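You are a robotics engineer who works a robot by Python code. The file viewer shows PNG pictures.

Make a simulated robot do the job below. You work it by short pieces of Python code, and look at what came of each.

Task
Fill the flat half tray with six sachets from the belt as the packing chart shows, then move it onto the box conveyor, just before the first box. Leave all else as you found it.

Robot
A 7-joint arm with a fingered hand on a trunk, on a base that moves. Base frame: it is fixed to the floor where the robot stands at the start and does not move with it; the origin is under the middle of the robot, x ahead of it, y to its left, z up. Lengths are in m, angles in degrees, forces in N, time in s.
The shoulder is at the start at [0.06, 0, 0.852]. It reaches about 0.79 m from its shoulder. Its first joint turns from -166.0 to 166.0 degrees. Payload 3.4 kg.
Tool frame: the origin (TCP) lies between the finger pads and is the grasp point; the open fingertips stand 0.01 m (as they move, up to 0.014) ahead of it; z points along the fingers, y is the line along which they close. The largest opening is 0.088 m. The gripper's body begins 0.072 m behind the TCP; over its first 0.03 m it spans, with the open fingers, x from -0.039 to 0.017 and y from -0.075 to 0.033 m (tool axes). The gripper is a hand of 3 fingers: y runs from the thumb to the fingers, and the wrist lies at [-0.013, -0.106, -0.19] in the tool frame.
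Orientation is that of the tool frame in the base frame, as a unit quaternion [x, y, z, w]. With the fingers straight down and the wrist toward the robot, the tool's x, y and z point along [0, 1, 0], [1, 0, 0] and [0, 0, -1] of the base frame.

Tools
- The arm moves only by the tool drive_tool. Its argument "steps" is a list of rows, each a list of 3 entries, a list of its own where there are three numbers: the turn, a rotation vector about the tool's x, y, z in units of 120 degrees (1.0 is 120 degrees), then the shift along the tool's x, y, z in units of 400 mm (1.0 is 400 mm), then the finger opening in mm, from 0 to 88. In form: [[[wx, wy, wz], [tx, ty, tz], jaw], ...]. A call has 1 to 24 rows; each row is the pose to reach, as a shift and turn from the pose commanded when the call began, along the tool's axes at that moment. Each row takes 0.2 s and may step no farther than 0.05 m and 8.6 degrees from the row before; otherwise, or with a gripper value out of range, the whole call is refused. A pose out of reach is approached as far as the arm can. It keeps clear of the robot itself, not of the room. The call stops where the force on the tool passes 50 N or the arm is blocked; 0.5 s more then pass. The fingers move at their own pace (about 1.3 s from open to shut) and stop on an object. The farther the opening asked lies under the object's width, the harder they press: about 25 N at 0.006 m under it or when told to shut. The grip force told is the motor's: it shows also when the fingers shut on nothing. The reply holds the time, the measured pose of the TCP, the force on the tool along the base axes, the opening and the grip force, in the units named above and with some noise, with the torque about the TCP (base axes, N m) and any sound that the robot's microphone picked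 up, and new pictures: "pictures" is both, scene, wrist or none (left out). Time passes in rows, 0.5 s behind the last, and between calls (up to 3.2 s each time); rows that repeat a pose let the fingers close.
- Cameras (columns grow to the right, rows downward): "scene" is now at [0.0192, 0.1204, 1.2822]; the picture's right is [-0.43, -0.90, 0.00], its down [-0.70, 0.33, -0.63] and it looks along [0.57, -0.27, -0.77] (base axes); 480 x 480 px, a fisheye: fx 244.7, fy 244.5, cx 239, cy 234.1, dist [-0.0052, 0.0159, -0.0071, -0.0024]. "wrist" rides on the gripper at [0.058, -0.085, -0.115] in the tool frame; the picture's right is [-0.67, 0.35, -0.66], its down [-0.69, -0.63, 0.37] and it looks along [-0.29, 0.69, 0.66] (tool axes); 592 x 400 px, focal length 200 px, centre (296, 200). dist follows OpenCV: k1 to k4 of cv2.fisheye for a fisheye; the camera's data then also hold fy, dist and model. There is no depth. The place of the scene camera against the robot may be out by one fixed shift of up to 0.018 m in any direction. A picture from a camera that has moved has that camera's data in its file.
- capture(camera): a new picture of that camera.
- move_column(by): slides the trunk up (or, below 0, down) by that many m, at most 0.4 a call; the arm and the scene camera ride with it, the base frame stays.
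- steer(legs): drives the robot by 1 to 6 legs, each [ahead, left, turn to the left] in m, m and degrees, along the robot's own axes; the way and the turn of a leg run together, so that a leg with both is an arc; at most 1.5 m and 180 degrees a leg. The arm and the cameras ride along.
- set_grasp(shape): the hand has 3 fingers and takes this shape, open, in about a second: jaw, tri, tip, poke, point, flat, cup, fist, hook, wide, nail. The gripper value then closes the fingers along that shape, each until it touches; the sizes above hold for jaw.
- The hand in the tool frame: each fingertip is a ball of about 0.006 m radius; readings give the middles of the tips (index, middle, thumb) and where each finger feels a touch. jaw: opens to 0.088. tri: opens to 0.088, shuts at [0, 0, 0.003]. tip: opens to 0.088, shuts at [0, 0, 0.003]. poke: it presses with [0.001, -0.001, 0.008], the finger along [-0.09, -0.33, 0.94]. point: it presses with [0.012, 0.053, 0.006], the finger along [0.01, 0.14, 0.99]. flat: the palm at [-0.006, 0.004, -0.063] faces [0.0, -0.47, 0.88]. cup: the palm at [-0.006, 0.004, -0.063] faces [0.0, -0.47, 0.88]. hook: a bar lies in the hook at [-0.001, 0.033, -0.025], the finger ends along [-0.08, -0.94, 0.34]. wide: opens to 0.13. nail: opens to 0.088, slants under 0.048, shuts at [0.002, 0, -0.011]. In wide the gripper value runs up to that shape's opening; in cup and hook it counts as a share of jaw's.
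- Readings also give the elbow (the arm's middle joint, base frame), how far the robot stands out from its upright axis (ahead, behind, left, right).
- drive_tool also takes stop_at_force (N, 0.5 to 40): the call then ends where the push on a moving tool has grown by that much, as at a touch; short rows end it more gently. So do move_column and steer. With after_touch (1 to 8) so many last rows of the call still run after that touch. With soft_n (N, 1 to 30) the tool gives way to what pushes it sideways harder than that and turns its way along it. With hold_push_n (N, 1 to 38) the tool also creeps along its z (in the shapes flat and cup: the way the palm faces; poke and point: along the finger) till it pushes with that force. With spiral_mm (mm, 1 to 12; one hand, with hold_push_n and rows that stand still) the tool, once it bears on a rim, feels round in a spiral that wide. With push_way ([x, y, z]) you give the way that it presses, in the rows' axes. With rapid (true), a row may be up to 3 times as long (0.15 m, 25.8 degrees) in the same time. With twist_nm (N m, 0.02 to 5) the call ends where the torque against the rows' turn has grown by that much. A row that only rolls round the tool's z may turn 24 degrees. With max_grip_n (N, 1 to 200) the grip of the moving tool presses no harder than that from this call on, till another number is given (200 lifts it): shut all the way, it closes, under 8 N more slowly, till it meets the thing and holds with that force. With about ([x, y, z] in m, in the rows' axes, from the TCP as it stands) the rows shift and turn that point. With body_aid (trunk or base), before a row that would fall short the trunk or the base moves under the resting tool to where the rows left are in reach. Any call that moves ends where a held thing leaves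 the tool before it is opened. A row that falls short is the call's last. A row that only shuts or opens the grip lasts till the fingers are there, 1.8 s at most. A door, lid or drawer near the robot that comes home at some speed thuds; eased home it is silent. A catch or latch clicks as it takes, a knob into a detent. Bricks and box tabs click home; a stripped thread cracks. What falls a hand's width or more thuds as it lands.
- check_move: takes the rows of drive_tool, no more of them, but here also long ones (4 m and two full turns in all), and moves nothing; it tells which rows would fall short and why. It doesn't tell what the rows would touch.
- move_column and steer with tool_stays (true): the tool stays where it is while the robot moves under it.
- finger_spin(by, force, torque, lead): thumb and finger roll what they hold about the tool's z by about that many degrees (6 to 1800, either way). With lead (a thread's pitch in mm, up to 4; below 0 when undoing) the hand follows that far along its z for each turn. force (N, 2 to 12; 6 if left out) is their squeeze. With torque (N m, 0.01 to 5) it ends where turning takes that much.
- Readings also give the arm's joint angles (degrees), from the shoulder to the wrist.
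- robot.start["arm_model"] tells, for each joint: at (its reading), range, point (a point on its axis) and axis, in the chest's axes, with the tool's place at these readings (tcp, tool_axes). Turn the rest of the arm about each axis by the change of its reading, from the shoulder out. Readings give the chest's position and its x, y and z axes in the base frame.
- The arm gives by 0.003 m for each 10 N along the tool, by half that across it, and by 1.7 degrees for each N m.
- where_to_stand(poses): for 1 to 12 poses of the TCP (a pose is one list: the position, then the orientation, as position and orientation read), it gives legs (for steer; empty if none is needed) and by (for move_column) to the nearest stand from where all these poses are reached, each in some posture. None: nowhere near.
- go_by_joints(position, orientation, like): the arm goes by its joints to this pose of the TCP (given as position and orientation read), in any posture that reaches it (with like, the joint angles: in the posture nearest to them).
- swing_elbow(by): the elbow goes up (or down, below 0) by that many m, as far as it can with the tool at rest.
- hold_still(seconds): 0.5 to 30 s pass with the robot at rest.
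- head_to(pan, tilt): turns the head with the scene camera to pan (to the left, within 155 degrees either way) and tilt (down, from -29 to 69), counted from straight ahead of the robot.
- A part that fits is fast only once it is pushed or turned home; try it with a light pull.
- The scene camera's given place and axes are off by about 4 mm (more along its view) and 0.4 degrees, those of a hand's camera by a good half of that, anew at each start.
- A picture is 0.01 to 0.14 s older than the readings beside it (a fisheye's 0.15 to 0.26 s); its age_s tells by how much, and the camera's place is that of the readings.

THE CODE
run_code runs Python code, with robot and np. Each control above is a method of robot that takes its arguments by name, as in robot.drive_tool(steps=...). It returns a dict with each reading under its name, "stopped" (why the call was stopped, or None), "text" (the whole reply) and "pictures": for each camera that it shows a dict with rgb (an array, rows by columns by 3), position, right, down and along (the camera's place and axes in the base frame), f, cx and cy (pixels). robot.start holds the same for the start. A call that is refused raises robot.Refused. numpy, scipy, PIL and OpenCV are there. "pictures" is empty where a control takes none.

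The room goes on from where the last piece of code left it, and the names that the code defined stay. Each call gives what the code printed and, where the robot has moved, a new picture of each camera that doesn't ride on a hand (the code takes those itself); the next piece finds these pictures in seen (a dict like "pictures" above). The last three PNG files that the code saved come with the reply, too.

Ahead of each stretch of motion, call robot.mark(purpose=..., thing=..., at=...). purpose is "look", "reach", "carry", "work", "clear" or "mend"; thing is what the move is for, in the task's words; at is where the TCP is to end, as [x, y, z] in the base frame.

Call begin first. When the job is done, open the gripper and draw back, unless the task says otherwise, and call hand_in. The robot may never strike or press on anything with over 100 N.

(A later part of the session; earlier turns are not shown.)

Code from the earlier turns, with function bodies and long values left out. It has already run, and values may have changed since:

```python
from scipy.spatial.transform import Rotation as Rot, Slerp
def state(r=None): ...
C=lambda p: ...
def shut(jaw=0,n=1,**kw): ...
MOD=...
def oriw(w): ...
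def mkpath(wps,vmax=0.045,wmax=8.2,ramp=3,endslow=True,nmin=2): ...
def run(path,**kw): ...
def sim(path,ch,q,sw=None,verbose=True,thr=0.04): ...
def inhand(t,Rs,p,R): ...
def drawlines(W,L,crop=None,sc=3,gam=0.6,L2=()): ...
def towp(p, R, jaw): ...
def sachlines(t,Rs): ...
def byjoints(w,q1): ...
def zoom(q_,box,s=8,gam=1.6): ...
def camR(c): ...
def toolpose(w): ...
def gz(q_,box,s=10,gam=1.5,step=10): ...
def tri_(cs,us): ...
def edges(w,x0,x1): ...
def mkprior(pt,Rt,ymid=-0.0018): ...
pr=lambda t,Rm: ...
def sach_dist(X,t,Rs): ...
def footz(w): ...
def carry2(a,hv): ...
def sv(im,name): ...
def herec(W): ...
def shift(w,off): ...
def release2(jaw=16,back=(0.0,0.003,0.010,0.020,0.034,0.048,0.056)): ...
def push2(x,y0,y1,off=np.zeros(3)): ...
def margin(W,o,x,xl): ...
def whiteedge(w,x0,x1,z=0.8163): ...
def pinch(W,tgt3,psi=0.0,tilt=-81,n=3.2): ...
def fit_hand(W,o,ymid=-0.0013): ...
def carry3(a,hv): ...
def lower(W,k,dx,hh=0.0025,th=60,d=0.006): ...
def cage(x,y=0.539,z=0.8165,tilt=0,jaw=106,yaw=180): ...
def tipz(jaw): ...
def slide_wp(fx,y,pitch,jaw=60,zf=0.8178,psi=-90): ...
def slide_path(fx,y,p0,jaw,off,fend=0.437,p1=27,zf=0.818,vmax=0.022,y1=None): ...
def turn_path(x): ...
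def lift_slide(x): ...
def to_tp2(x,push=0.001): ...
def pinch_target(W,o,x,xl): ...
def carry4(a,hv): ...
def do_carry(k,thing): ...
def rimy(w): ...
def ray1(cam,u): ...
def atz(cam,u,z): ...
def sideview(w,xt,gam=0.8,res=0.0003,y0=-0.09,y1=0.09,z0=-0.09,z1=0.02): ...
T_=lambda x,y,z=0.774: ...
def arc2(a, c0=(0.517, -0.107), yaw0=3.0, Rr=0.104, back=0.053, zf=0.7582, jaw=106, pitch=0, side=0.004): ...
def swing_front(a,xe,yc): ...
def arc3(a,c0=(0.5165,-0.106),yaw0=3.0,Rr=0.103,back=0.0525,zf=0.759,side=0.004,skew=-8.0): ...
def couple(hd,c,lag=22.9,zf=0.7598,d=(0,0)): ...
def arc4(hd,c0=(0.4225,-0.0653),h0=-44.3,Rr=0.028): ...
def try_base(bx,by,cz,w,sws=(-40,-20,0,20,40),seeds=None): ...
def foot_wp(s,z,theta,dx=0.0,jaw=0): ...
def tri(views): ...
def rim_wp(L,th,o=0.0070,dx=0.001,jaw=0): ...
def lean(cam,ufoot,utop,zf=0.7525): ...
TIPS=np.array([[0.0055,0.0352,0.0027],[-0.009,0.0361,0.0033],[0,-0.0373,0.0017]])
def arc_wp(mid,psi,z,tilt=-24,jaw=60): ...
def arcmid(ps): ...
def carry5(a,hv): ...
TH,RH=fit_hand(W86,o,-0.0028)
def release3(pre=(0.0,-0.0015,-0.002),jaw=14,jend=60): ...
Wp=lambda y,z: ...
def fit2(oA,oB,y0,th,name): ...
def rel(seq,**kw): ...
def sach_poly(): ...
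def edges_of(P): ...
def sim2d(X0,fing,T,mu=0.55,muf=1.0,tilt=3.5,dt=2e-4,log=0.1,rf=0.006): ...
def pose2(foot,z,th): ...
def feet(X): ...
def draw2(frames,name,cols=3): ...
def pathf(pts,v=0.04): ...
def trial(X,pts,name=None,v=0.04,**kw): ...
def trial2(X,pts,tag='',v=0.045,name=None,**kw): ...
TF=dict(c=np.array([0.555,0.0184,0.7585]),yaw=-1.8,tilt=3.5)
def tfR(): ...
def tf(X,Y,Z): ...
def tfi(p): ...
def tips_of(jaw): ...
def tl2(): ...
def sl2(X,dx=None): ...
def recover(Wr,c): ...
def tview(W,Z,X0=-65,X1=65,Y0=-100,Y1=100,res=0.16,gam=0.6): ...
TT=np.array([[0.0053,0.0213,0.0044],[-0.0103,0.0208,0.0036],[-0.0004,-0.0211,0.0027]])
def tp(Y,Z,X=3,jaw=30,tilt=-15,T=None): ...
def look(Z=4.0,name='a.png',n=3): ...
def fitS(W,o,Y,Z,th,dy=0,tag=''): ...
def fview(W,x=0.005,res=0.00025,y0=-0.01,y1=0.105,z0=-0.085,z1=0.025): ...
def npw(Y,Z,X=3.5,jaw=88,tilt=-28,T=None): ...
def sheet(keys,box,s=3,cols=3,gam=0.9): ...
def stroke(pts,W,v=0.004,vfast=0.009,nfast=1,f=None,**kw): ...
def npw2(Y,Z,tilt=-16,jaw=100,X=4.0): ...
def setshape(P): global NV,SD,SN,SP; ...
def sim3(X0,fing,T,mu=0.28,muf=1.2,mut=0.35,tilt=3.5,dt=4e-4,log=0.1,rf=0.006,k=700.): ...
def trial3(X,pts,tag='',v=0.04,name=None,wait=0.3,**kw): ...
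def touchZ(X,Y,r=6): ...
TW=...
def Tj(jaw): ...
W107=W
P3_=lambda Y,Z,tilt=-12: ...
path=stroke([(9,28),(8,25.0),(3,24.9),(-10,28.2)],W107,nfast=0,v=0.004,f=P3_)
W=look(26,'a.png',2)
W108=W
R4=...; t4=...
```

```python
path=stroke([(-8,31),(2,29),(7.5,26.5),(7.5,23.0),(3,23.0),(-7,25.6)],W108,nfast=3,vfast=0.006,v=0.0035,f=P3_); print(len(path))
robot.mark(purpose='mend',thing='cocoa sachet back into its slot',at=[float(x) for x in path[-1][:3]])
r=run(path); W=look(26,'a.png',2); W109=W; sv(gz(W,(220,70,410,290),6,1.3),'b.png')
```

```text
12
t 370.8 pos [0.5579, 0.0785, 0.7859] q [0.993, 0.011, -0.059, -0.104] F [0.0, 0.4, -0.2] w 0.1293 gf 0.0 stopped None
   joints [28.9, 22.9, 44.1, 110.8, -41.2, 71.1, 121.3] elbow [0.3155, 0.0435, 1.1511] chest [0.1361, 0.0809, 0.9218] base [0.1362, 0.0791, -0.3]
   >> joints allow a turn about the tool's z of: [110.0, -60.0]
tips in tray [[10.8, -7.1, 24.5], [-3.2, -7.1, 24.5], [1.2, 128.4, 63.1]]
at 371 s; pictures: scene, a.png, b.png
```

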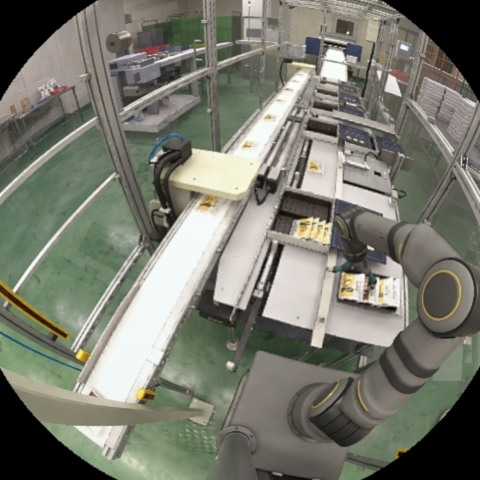

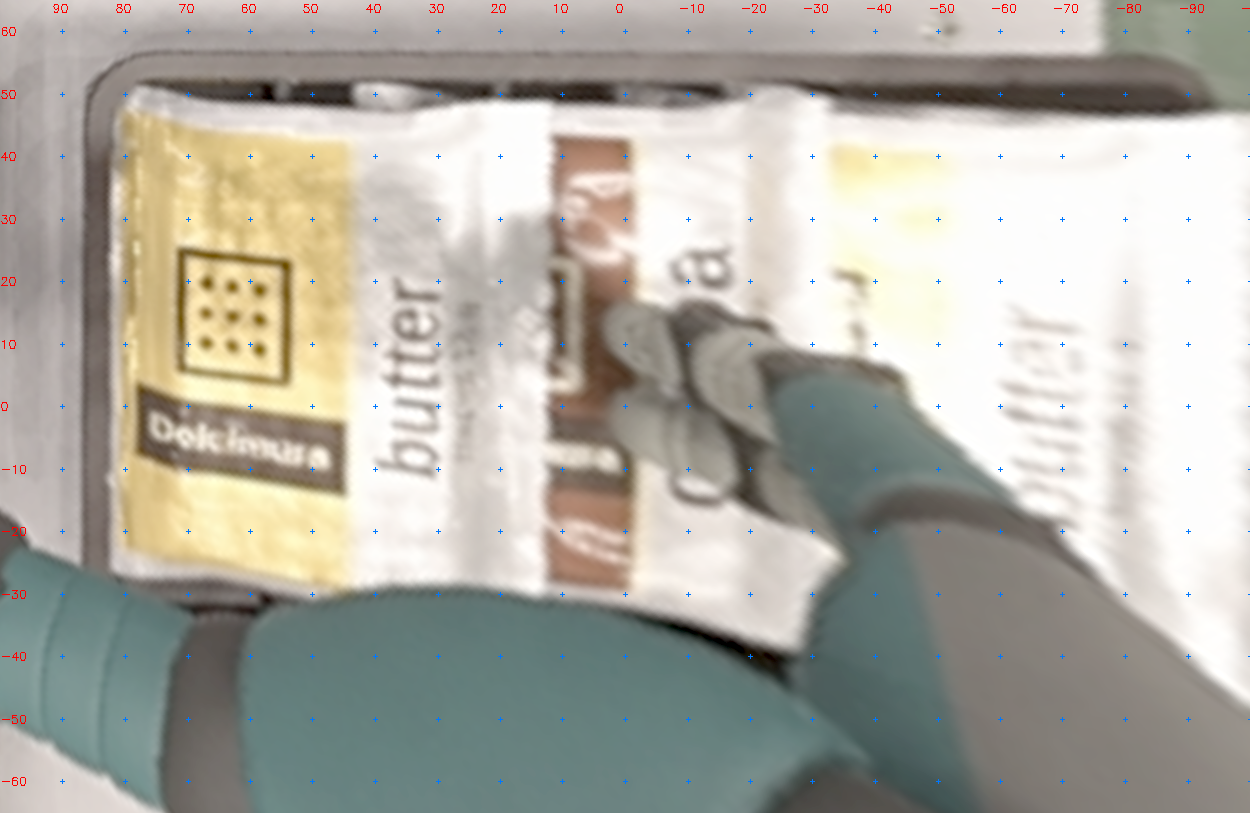

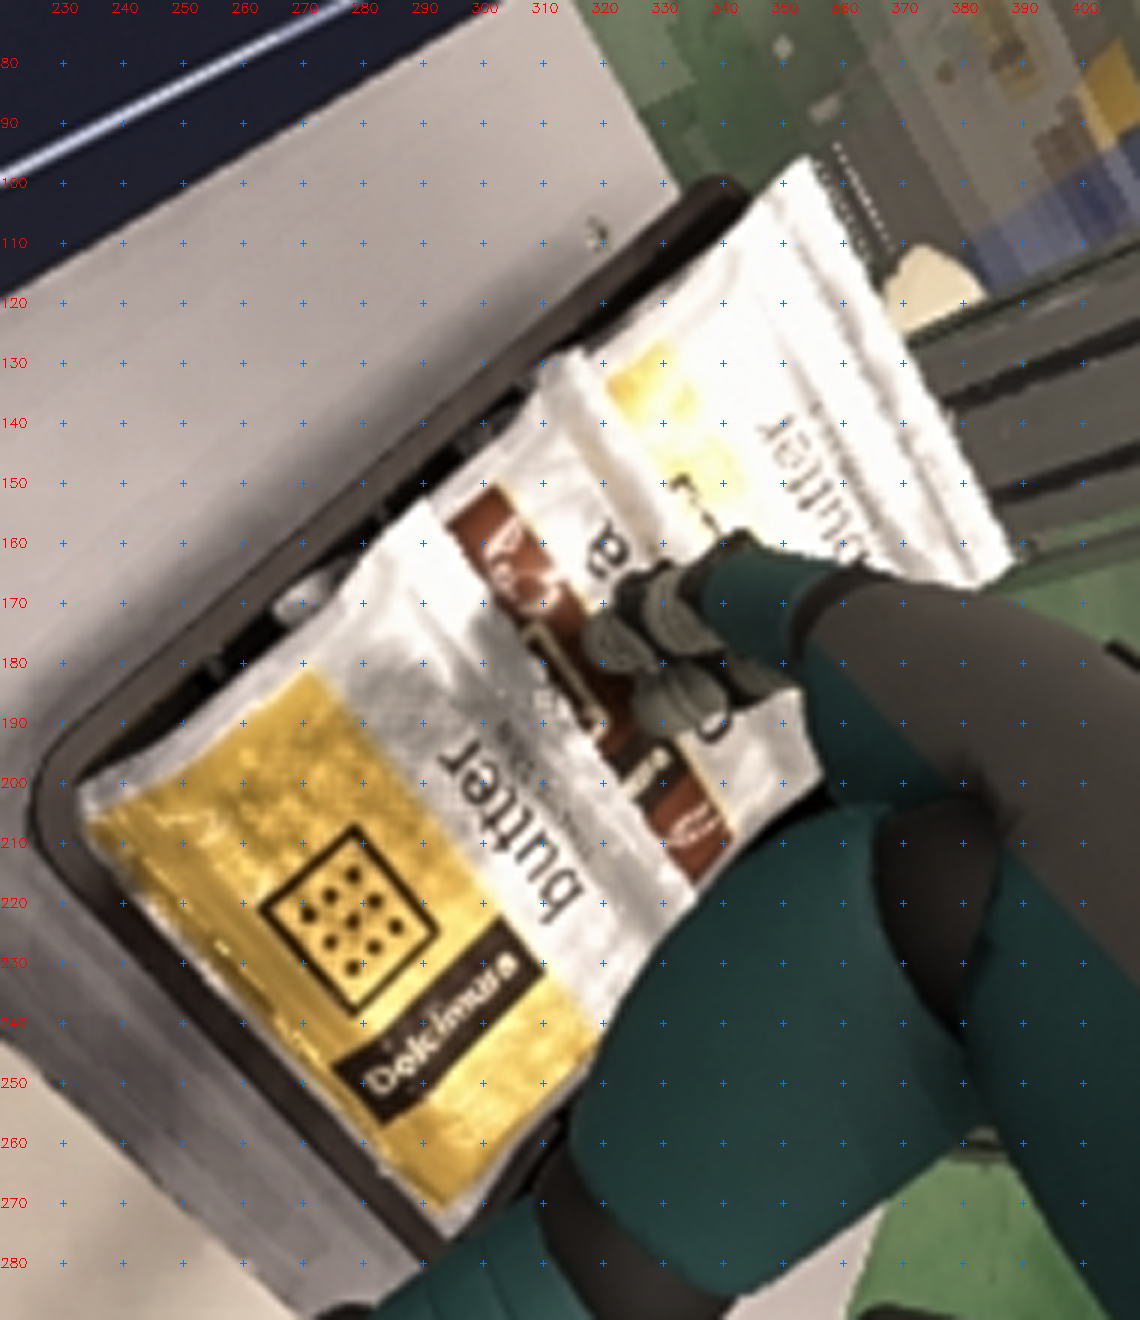

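```python
TF['c']=TF['c']+[0.0,-0.0068,0]
TW[30]=TT.copy(); TW[60]=TIPS.copy()
h,off=herec(W109); p,R,ch,q=state(); h=np.array(towp(p,R,130))
wps=[h,shift(npw2(1,36,-13,130,2),off),shift(npw2(1,50,-19,96,2),off),shift(npw2(1,46,-26,44,2),off),shift(npw2(2,34,-28,30,2),off)]
path=mkpath(wps,vmax=0.009,ramp=2); print(len(path),path[:,5].round(),path[-1].round(3)); sim(path,ch,q)
print([tfi(w[:3]+oriw(w)@Tj(w[5])[0]).round().tolist() for w in path])
```

```text
12 [130. 130. 127. 121. 112. 101.  86.  70.  54.  40.  32.  30.] [  0.559   0.026   0.806 -82.68  -28.187  30.     -7.517]
 rows 12 bad 0 qend [ 50.  10.  44. 118. -20.  52.  97.] qmin [ 29.  10.  44. 106. -41.  52.  97.] qmax [ 50.  23.  45. 118. -20.  74. 121.] maxstep [3. 3. 1. 3. 3. 6. 4.] elbow [0.26 0.04 1.17]
  near: {'table': (0.014, 'tip'), 'rail': (0.022, 'thumb'), 'tray': (-0.006, 'tip'), 'stack': (-0.003, 'pip')}
[[9.0, 1.0, 28.0], [8.0, 1.0, 35.0], [8.0, 1.0, 41.0], [8.0, 0.0, 46.0], [8.0, 0.0, 49.0], [8.0, 1.0, 50.0], [8.0, 2.0, 46.0], [8.0, 2.0, 46.0], [8.0, 1.0, 46.0], [9.0, 1.0, 44.0], [9.0, 2.0, 37.0], [9.0, 2.0, 33.0]]
at 371 s; pictures: none, as the robot has not moved
```

```python
robot.mark(purpose='mend',thing='top edge of the butter sachet',at=[float(x) for x in path[-1][:3]])
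r=run(path); print(r['fingertips']); W=look(26,'a.png',3); W110=W; sv(gz(W,(200,110,400,330),6,1.3),'b.png'); sv(tview(W,4),'c.png'); print(tfi(C(W)['position']).round(1))
```

```text
t 374.3 pos [0.5606, 0.0246, 0.8078] q [0.97, -0.004, 0.033, -0.241] F [-0.1, 0.5, 0.1] w 0.0335 gf 0.2 stopped None
   joints [51.7, 10.7, 46.3, 117.7, -20.8, 52.4, 97.6] elbow [0.2583, 0.041, 1.1718] chest [0.136, 0.0808, 0.9216] base [0.1363, 0.0791, -0.3]
   >> joints allow a turn about the tool's z of: [130.0, -30.0]
[[0.0059, 0.02, 0.0032], [-0.0086, 0.0203, 0.0023], [-0.0003, -0.0254, 0.0023]]
tips in tray [[11.2, 2.0, 36.8], [-3.3, 1.3, 36.6], [3.7, 40.2, 61.0]]
[ 56.3  31.1 199.5]
at 374 s; pictures: scene, a.png, b.png, c.png
```

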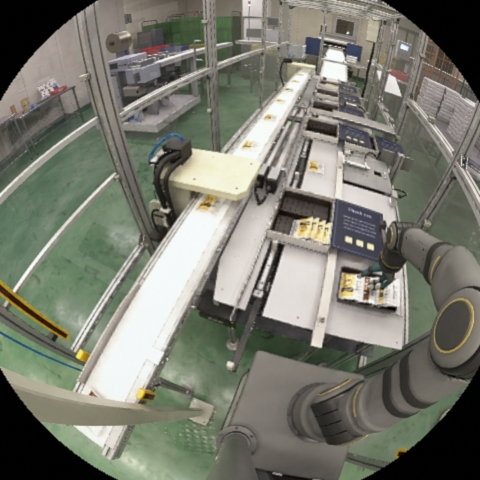

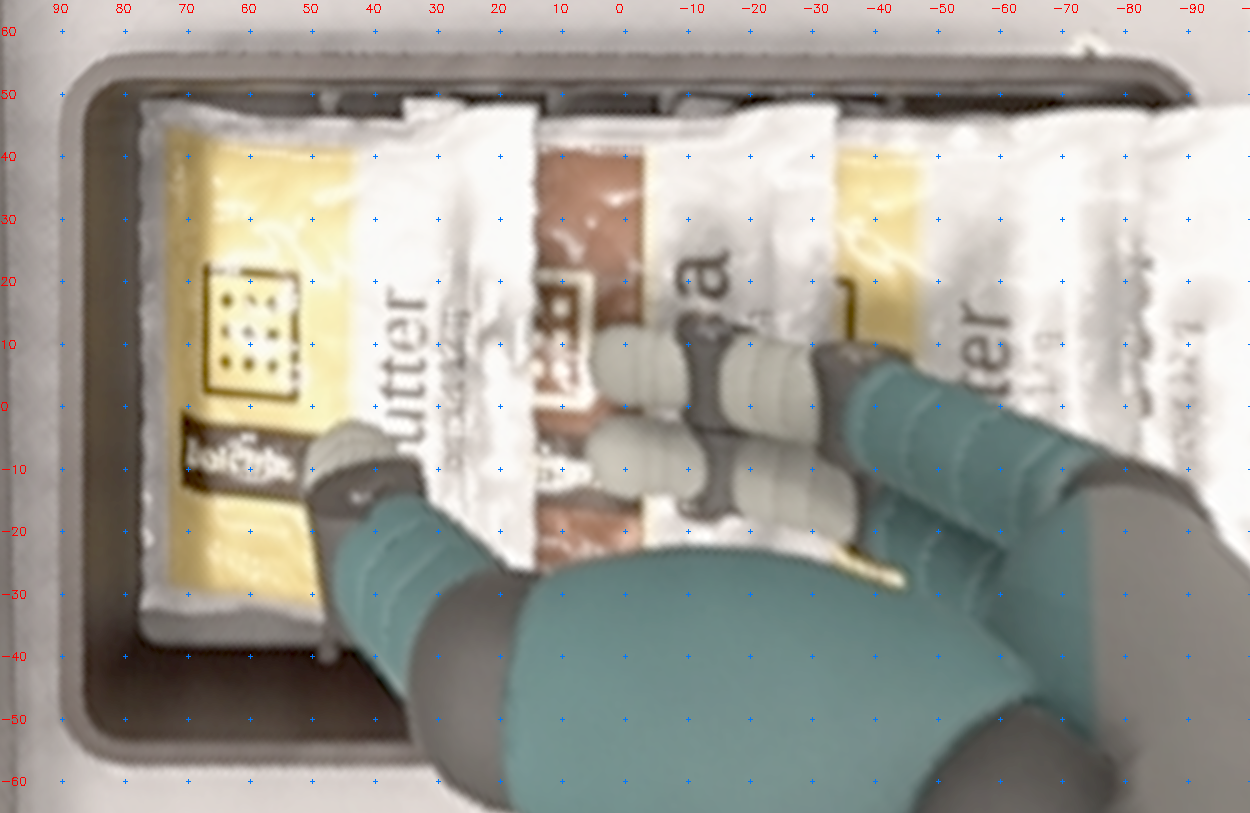

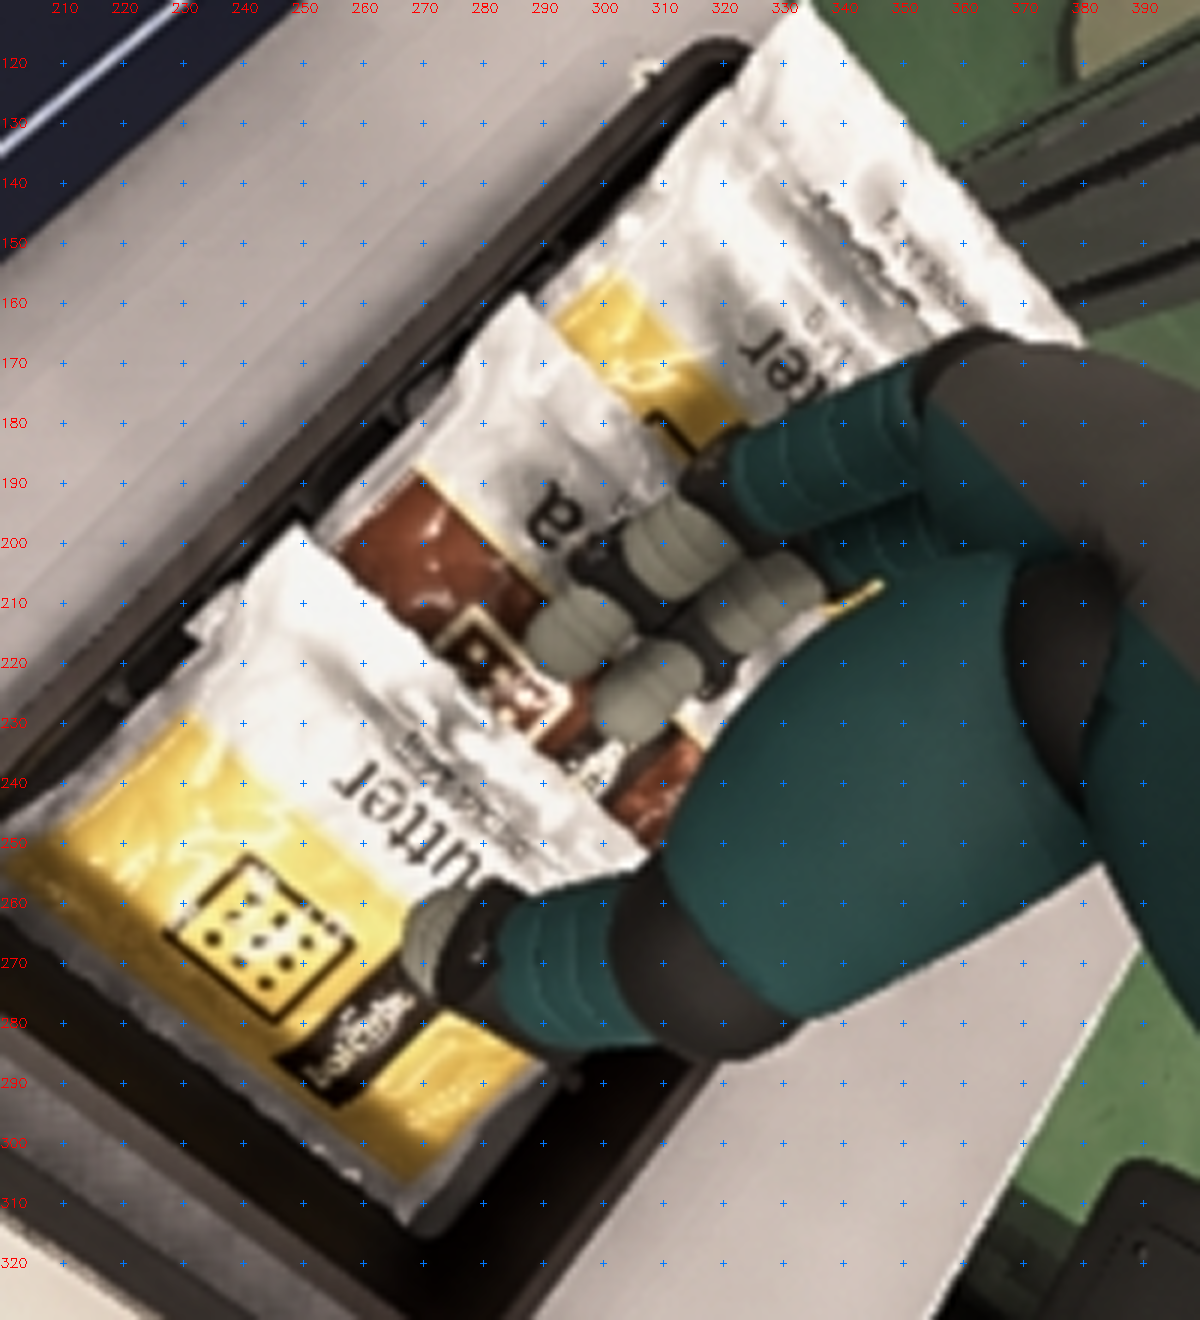

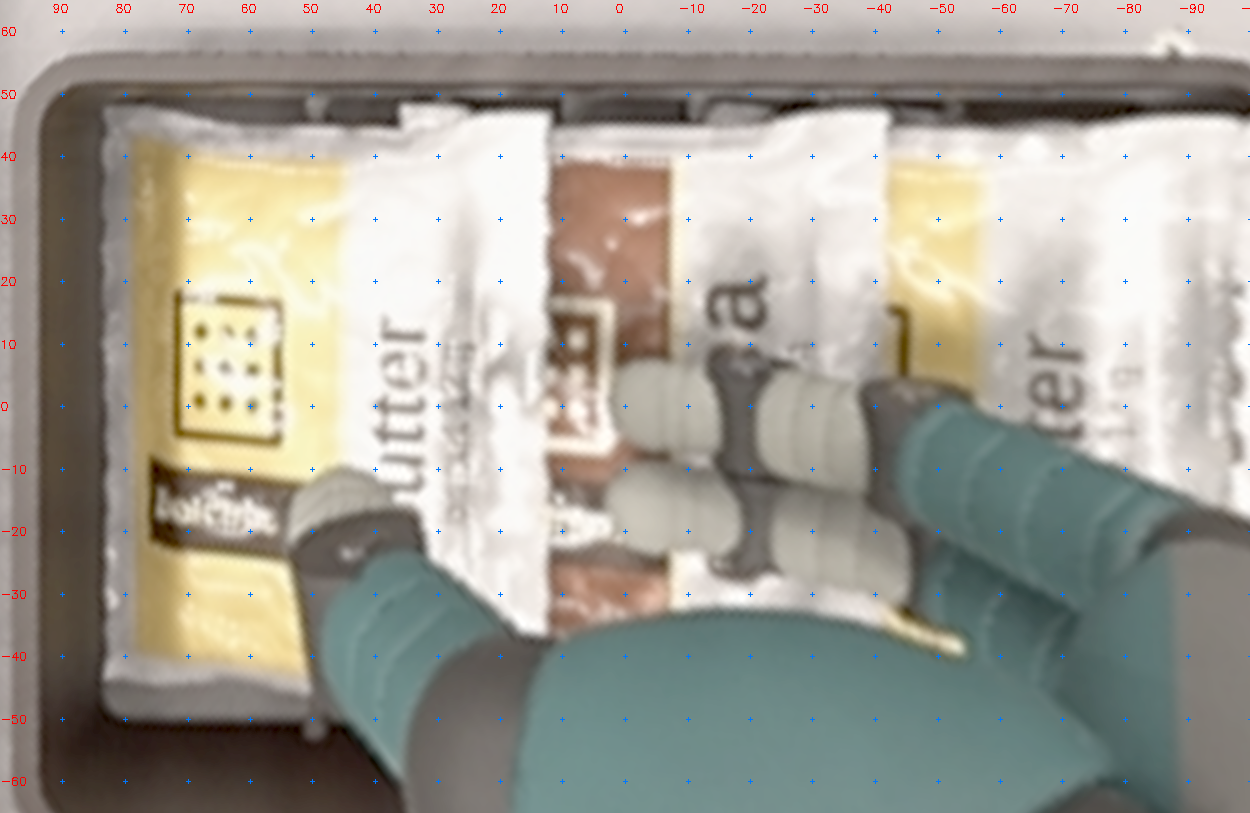

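```python
TF['c']=TF['c']+[-0.0003,-0.0015,-0.001]
TW[30]=np.array(r['fingertips'])
P4_=lambda Y,Z,tilt=-28,jaw=30: npw(Y,Z,1.5,jaw,tilt,TW[30])
path=stroke([(4.5,27),(7,23.6),(10.5,22.3),(15,21.2),(22,20.5)],W110,nfast=1,vfast=0.006,v=0.003,f=P4_); print(len(path))
robot.mark(purpose='mend',thing='top edge of the butter sachet',at=[float(x) for x in path[-1][:3]])
r=run(path); W=look(26,'a.png',2); W111=W; sv(gz(W,(200,110,400,330),6,1.3),'b.png')
```

```text
11
t 376.9 pos [0.5594, 0.0423, 0.788] q [0.969, -0.025, 0.031, -0.242] F [0.3, -0.4, 1.5] w 0.0304 gf 0.0 stopped None
   joints [47.6, 13.2, 45.4, 119.1, -23.6, 51.2, 105.4] elbow [0.2721, 0.0367, 1.1703] chest [0.136, 0.0808, 0.9216] base [0.1362, 0.0791, -0.3]
   >> touch: [-, [-0.0092, 0.0362, -0.0001], -]
   >> joints allow a turn about the tool's z of: [130.0, -30.0]
tips in tray [[5.8, 20.2, 20.1], [-7.8, 21.2, 20.1], [1.1, 57.2, 42.5]]
at 377 s; pictures: scene, a.png, b.png
```

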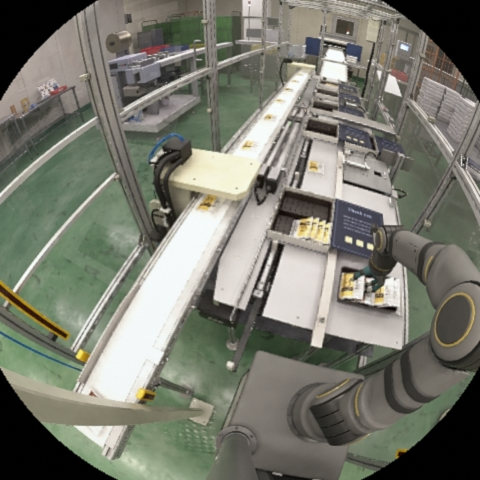

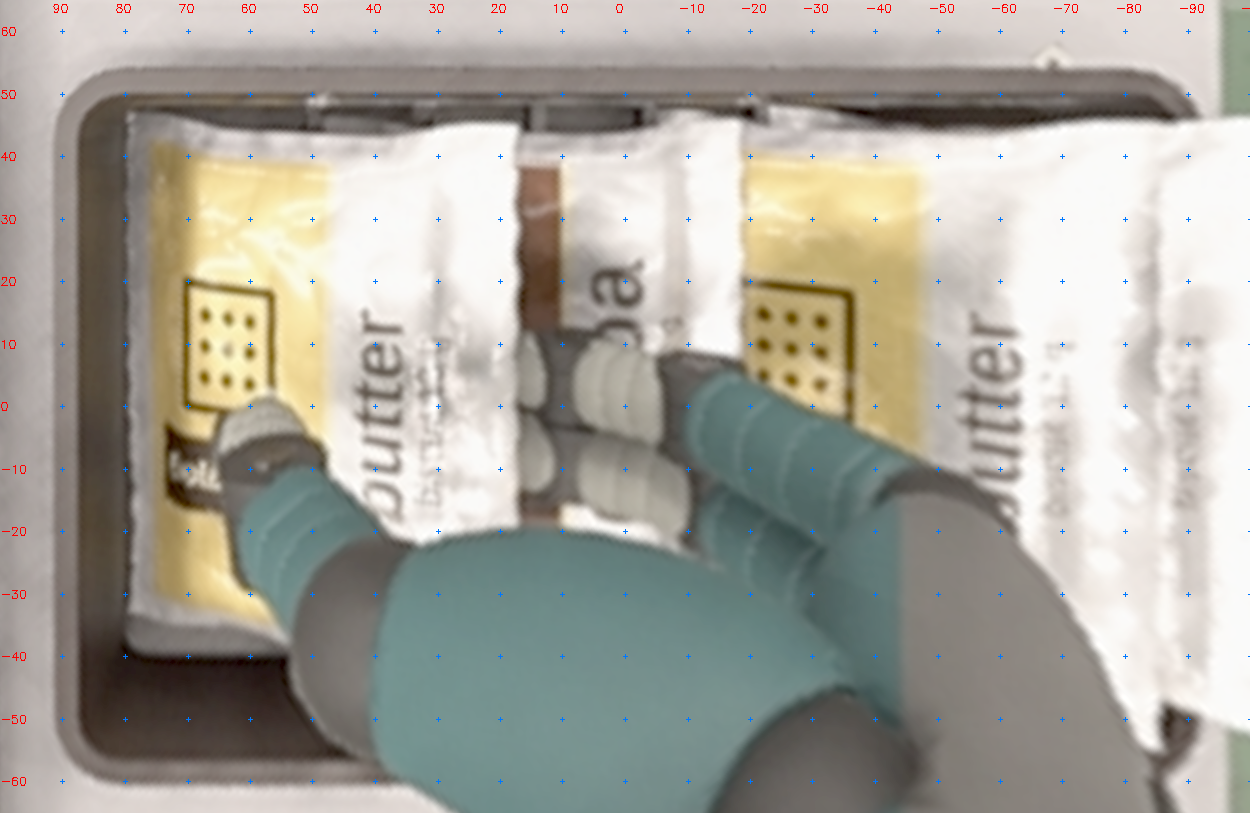

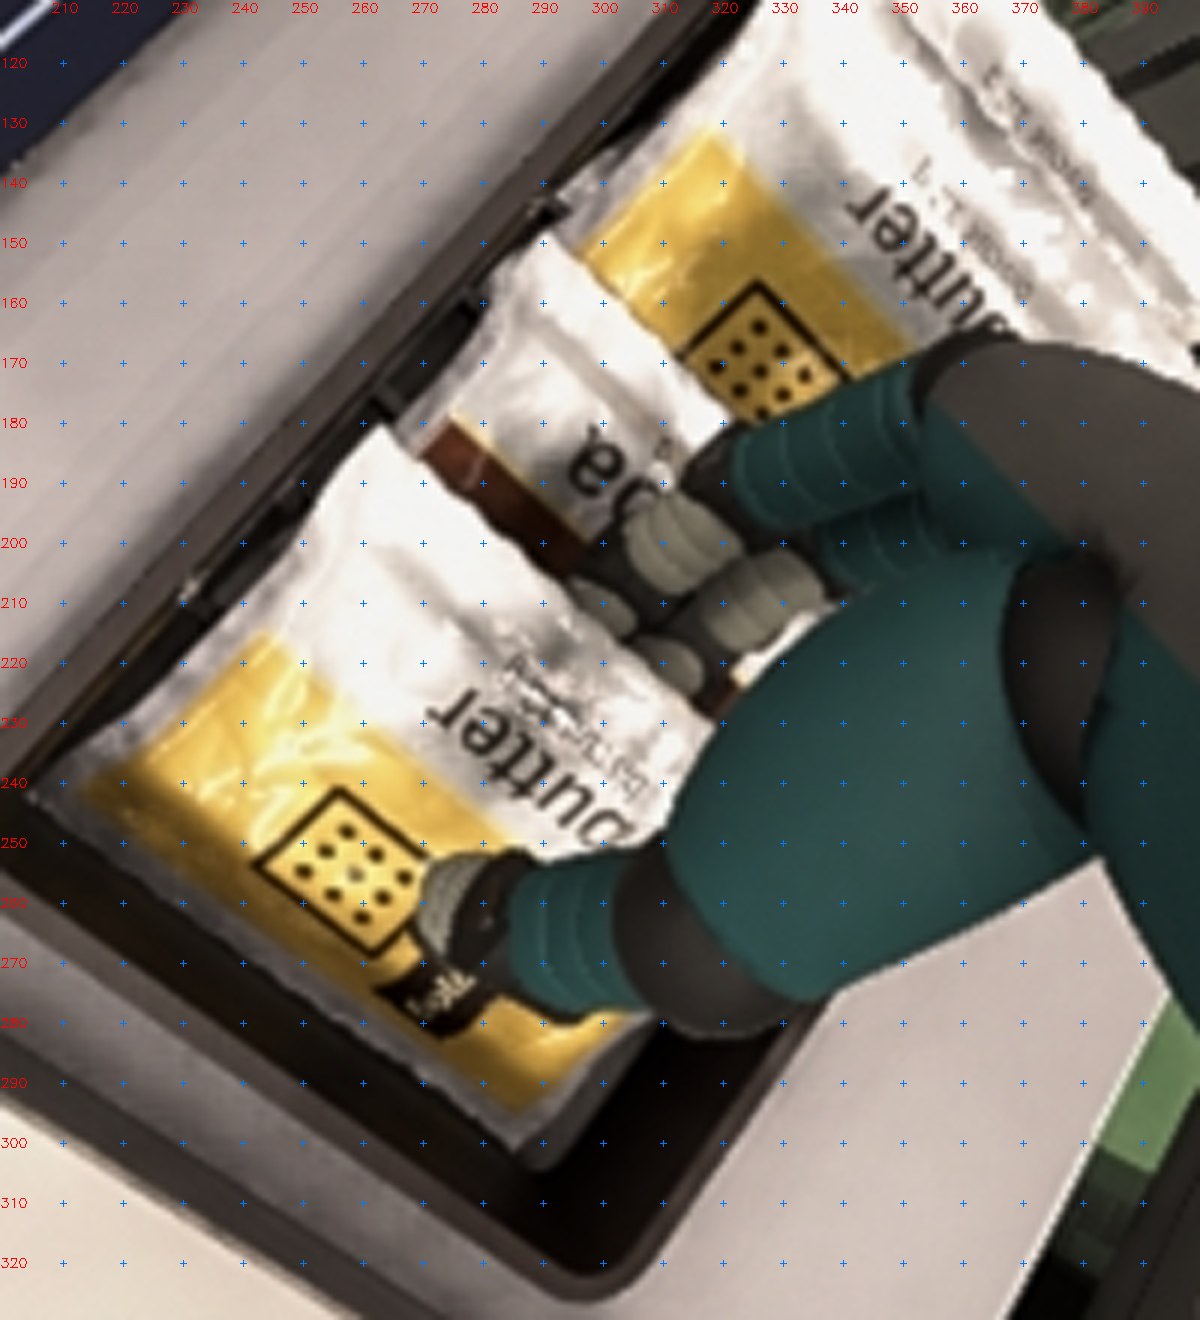

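```python
TF['c']=TF['c']+[-0.0028,-0.0007,0]
TW[30]=np.array(r['fingertips']); print(TW[30])
P4_=lambda Y,Z,tilt=-28,jaw=30: npw(Y,Z,2.0,jaw,tilt,TW[30])
path=stroke([(23.5,23.5),(28,26.5),(34.5,31.2)],W111,nfast=0,v=0.004,f=P4_); print(len(path))
robot.mark(purpose='mend',thing='butter sachet, raised about its foot',at=[float(x) for x in path[-1][:3]])
r=run(path); W=look(26,'a.png',2); W112=W; sv(gz(W,(200,110,400,330),6,1.3),'b.png')
```

```text
[[ 0.0053  0.0217  0.0031]
 [-0.0083  0.021   0.0028]
 [ 0.     -0.0215  0.0031]]
7
t 379.2 pos [0.5569, 0.056, 0.7974] q [0.97, 0.01, 0.017, -0.241] F [0.4, -0.3, 0.3] w 0.0305 gf 0.0 stopped None
   joints [46.9, 11.8, 46.8, 118.4, -22.2, 53.0, 102.0] elbow [0.2665, 0.0399, 1.1714] chest [0.136, 0.0808, 0.9216] base [0.1362, 0.0791, -0.3]
   >> joints allow a turn about the tool's z of: [130.0, -30.0]
tips in tray [[10.2, 35.0, 31.1], [-3.4, 35.0, 31.1], [2.9, 71.6, 53.4]]
at 380 s; pictures: scene, a.png, b.png
```

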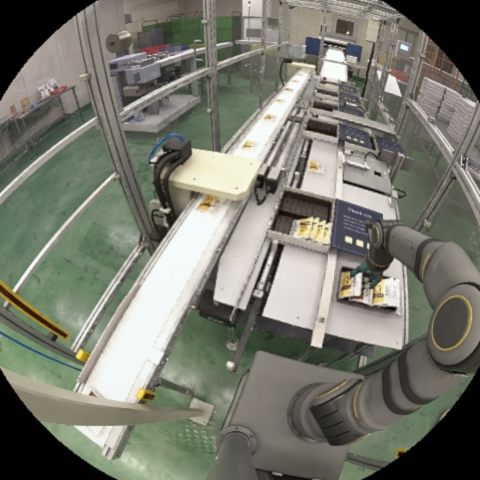

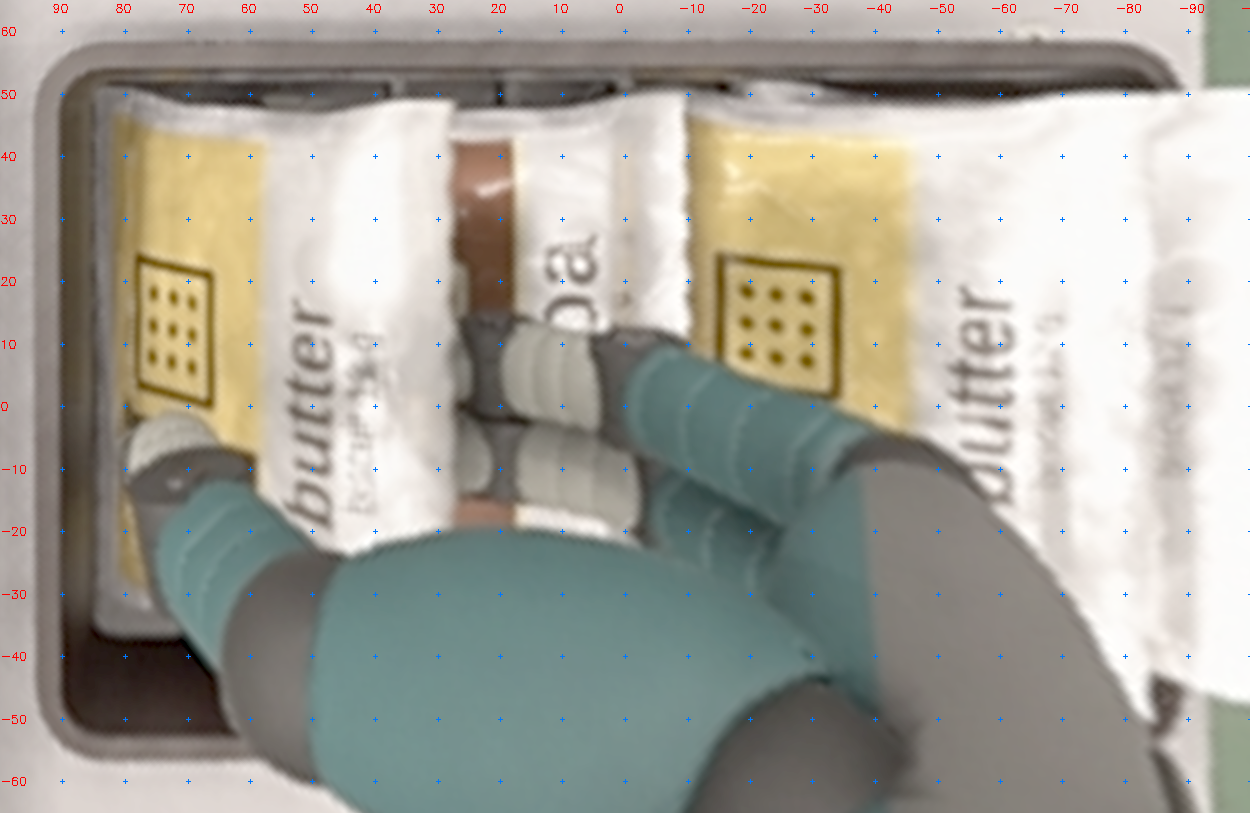

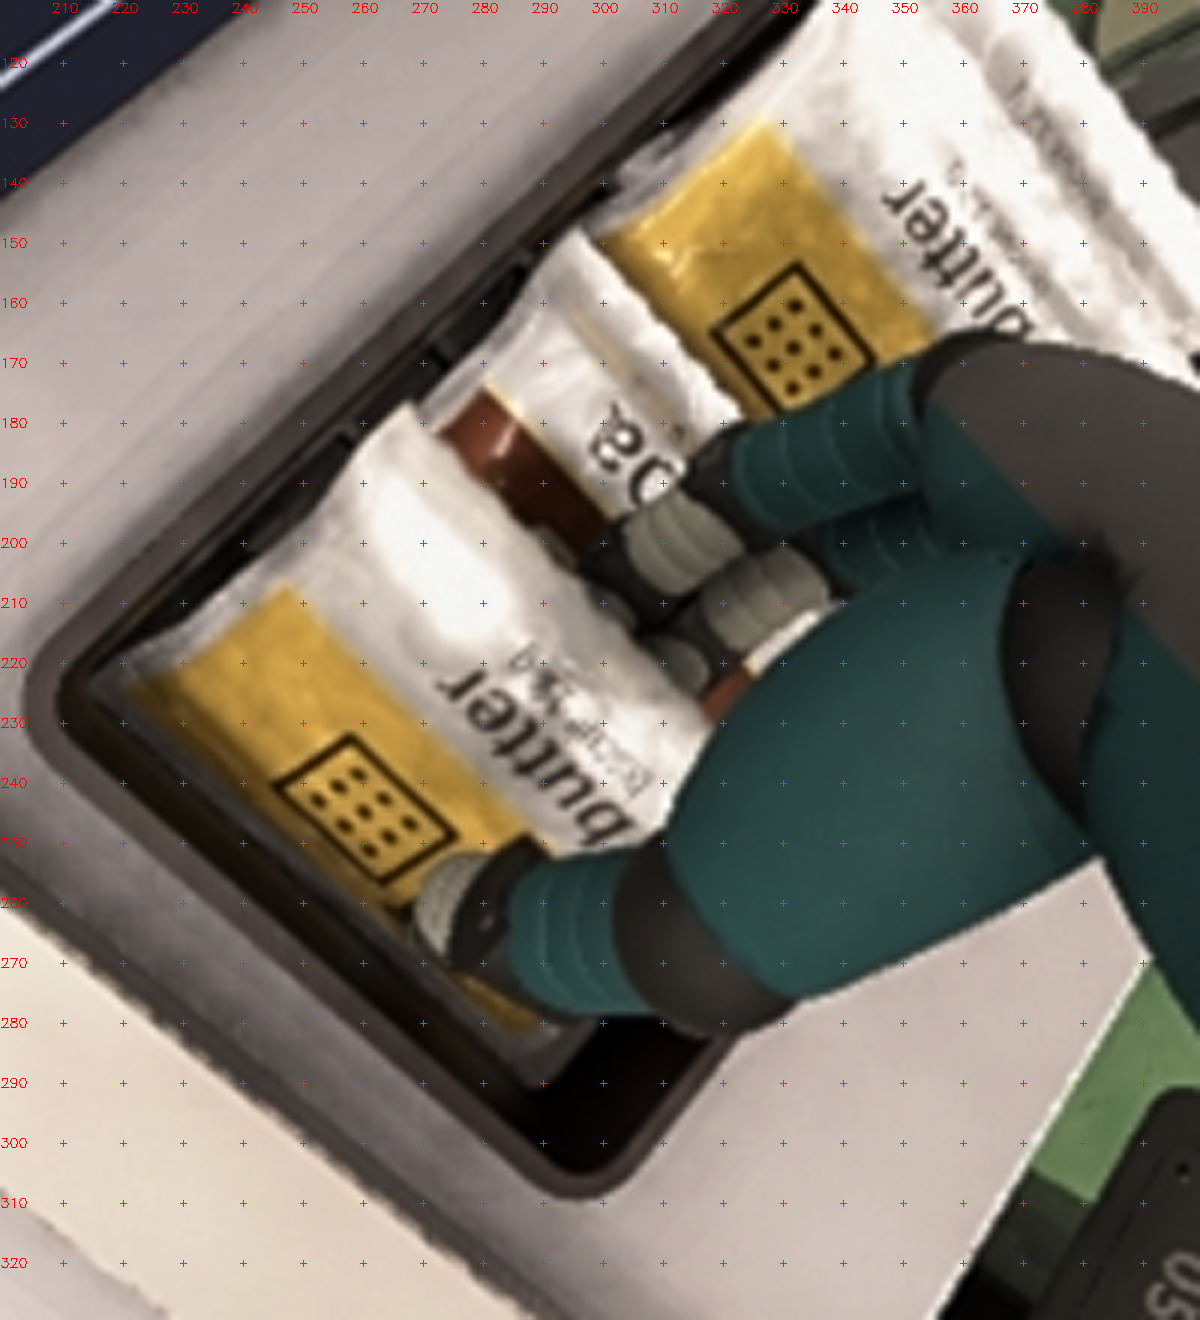

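```python
t5,R5=fitS(W112,dict(l1=(245,240.5),l2=(257.7,231.3),l3=(276,248.3),l4=(263,257.3),c3=(268,176),y4=(247.7,206.3),c2=(217.5,219.5),c1=(286.5,286)),58,25,43,0,'5')
pt,Rt=toolpose(W112); T=np.array(r['fingertips'])
print('tips in sachet',[(R5.T@(pt+Rt@t_-t5)*1e3).round(1) for t_ in T]); print('tcp in sachet',(R5.T@(pt+Rt@[0,0,0.003]-t5)*1e3).round(1)); inhand(t5,R5,pt,Rt); print(TH, Rot.from_matrix(np.array([[1,0,0],[0,0,1],[0,-1,0.]])@RH).as_euler('xyz',degrees=True))
```

```text
res [ 0.7 -0.8  0.5  0.1  0.4  1.1 -0.3 -0.8 -1.3  0.3  0.8 -0.5 -0.8  0.2 -0.3  0.3]
5 centre [ 4.1 59.6 29.3] rot [-48.    0.8  -1.7] corners {'c1': [-42.4, 85.0, 3.4], 'c2': [50.7, 82.9, 1.3], 'c3': [50.7, 34.9, 54.6], 'c4': [-43.1, 37.0, 56.6]}
tips in sachet [array([  6.8, -17.7, -16.9]), array([ -6.8, -17.9, -17.3]), array([-1.9, -9.9, 25. ])]
tcp in sachet [ -0.2 -13.9   3.9]
centre in tool [-0.0002  0.0013  0.0174] rot vs nominal (sachet xyz) [10.5  4.6  0.9] pinch in sachet [-0.0004 -0.0134  0.0067]
[ 0.0015 -0.0029  0.0184] [ 1.9431  1.4585 -1.5655]
at 380 s; pictures: none, as the robot has not moved
```

```python
robot.mark(purpose='mend',thing='butter sachet',at=[float(x) for x in state()[0]])
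r=shut(0,1,max_grip_n=3.2); W=look(26,'a.png',3); W113=W; sv(gz(W,(200,150,350,320),7,1.3),'b.png')
```

```text
t 381.3 pos [0.557, 0.0561, 0.7974] q [0.97, 0.009, 0.018, -0.241] F [0.1, 0.4, -0.2] w 0.005 gf 3.6 stopped None
   joints [46.9, 11.8, 46.8, 118.4, -22.2, 53.0, 102.0] elbow [0.2665, 0.0399, 1.1714] chest [0.136, 0.0808, 0.9216] base [0.1362, 0.0791, -0.3]
   >> mean force: [0.13, 0.16, -0.1]
   >> touch: [[0.0056, 0.0048, 0.0043], [-0.009, 0.0038, 0.0025], [0.0001, -0.0044, 0.0036]]
   >> joints allow a turn about the tool's z of: [130.0, -30.0]
   tips [[0.005, 0.009, 0.0044], [-0.0104, 0.0096, 0.003], [0.0003, -0.0101, 0.003]]
tips in tray [[9.4, 46.4, 36.6], [-6.0, 44.7, 36.8], [3.8, 61.8, 47.5]]
at 382 s; pictures: scene, a.png, b.png
```

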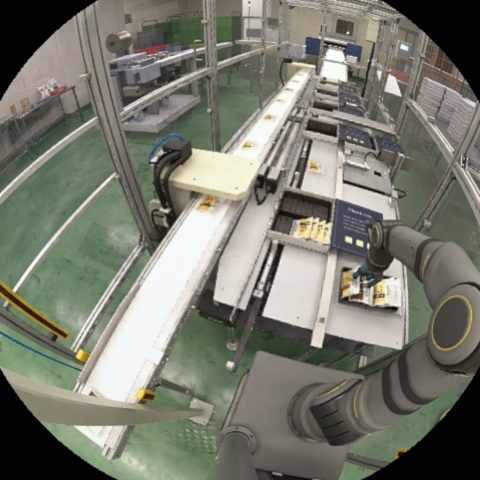

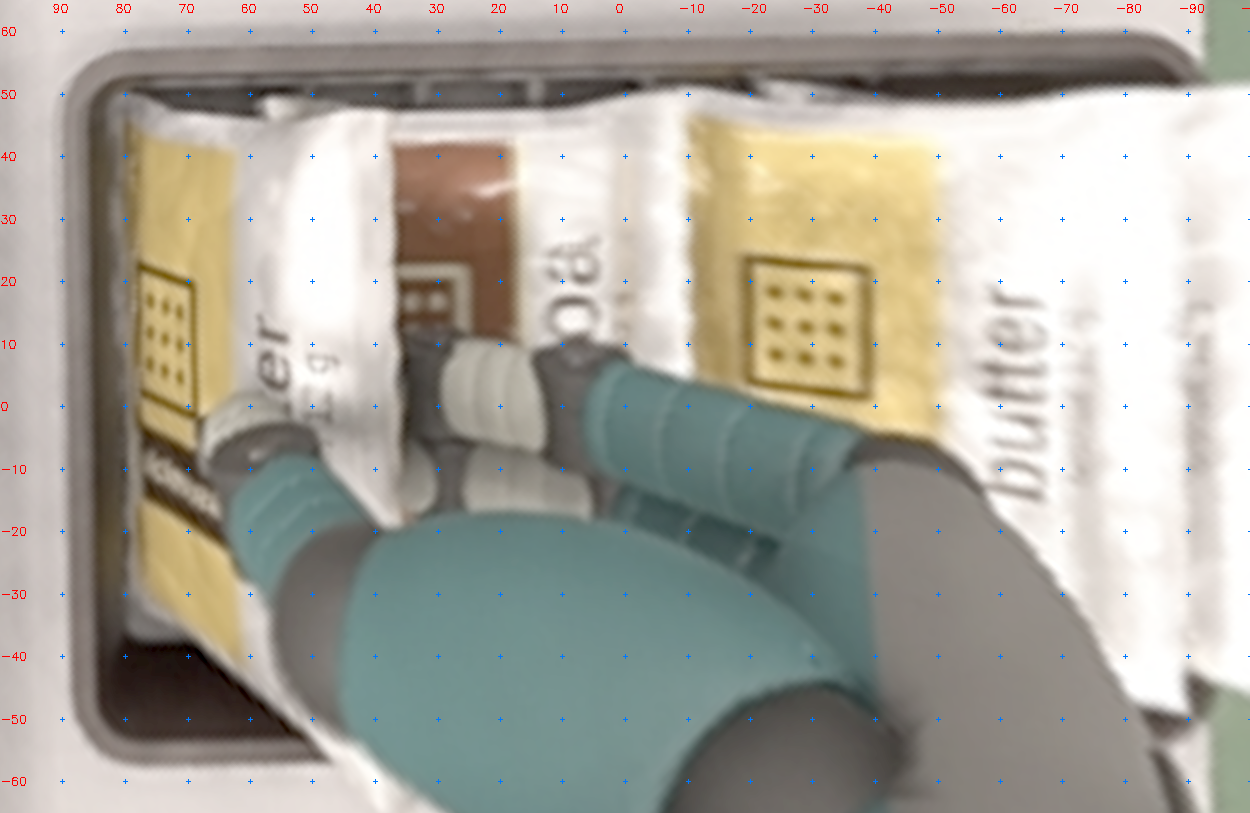

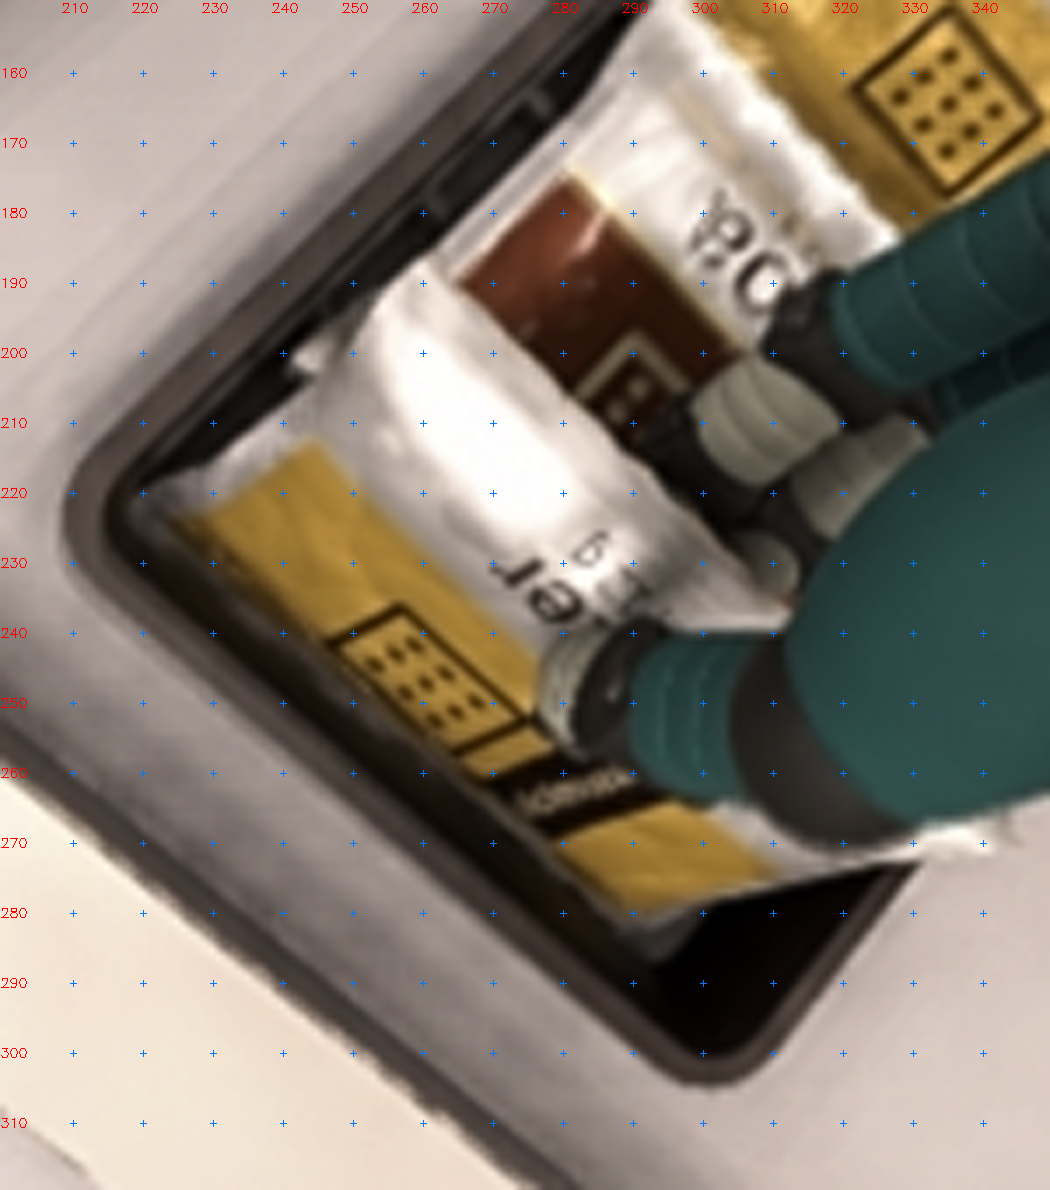

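```python
o5=dict(l1=(246.3,241.3),l2=(256,235.7),l3=(275.7,252.5),l4=(263.5,258),c3=(260,186.3),y4=(244.3,212),c2=(219,219),c1=(289,282.5),y2=(310.5,275),c4=(342,271))
TH,RH=fit_hand(W113,o5,0.0); pt,Rt=toolpose(W113)
TF['c']=TF['c']+[0.001,-0.003,0]; TF['yaw']=-0.5
print({k:tfi(pt+Rt@(TH+RH@MOD[k])).round(1) for k in('c1','c2','c3','c4')})
sv(tview(W113,26),'a.png'); sv(tview(W113,4.5),'b.png'); sv(drawlines(W113,tl2(),(200,110,400,330),5,0.7,sachlines(pt+Rt@TH,Rt@RH)),'c.png')
```

```text
res [-0.3 -0.2  0.3 -0.2 -0.9 -0.1 -0.4 -1.3 -0.6 -0.2  0.5  0.3  0.   1.4 -0.8 -0.2  0.5  0.2  2.4  0.8  0.6]
centre in tool [-0.0019  0.0001  0.0206] rot vs nominal (sachet xyz) [1.  2.5 1.3] pinch in sachet [ 0.0013 -0.0175  0.0032]
{'c1': array([-44.4,  84.9,  -2.8]), 'c2': array([48.8, 84.6, -3.8]), 'c3': array([49.1, 46. , 56.7]), 'c4': array([-44.7,  46.4,  57.7])}
at 382 s; pictures: a.png, b.png, c.png
```

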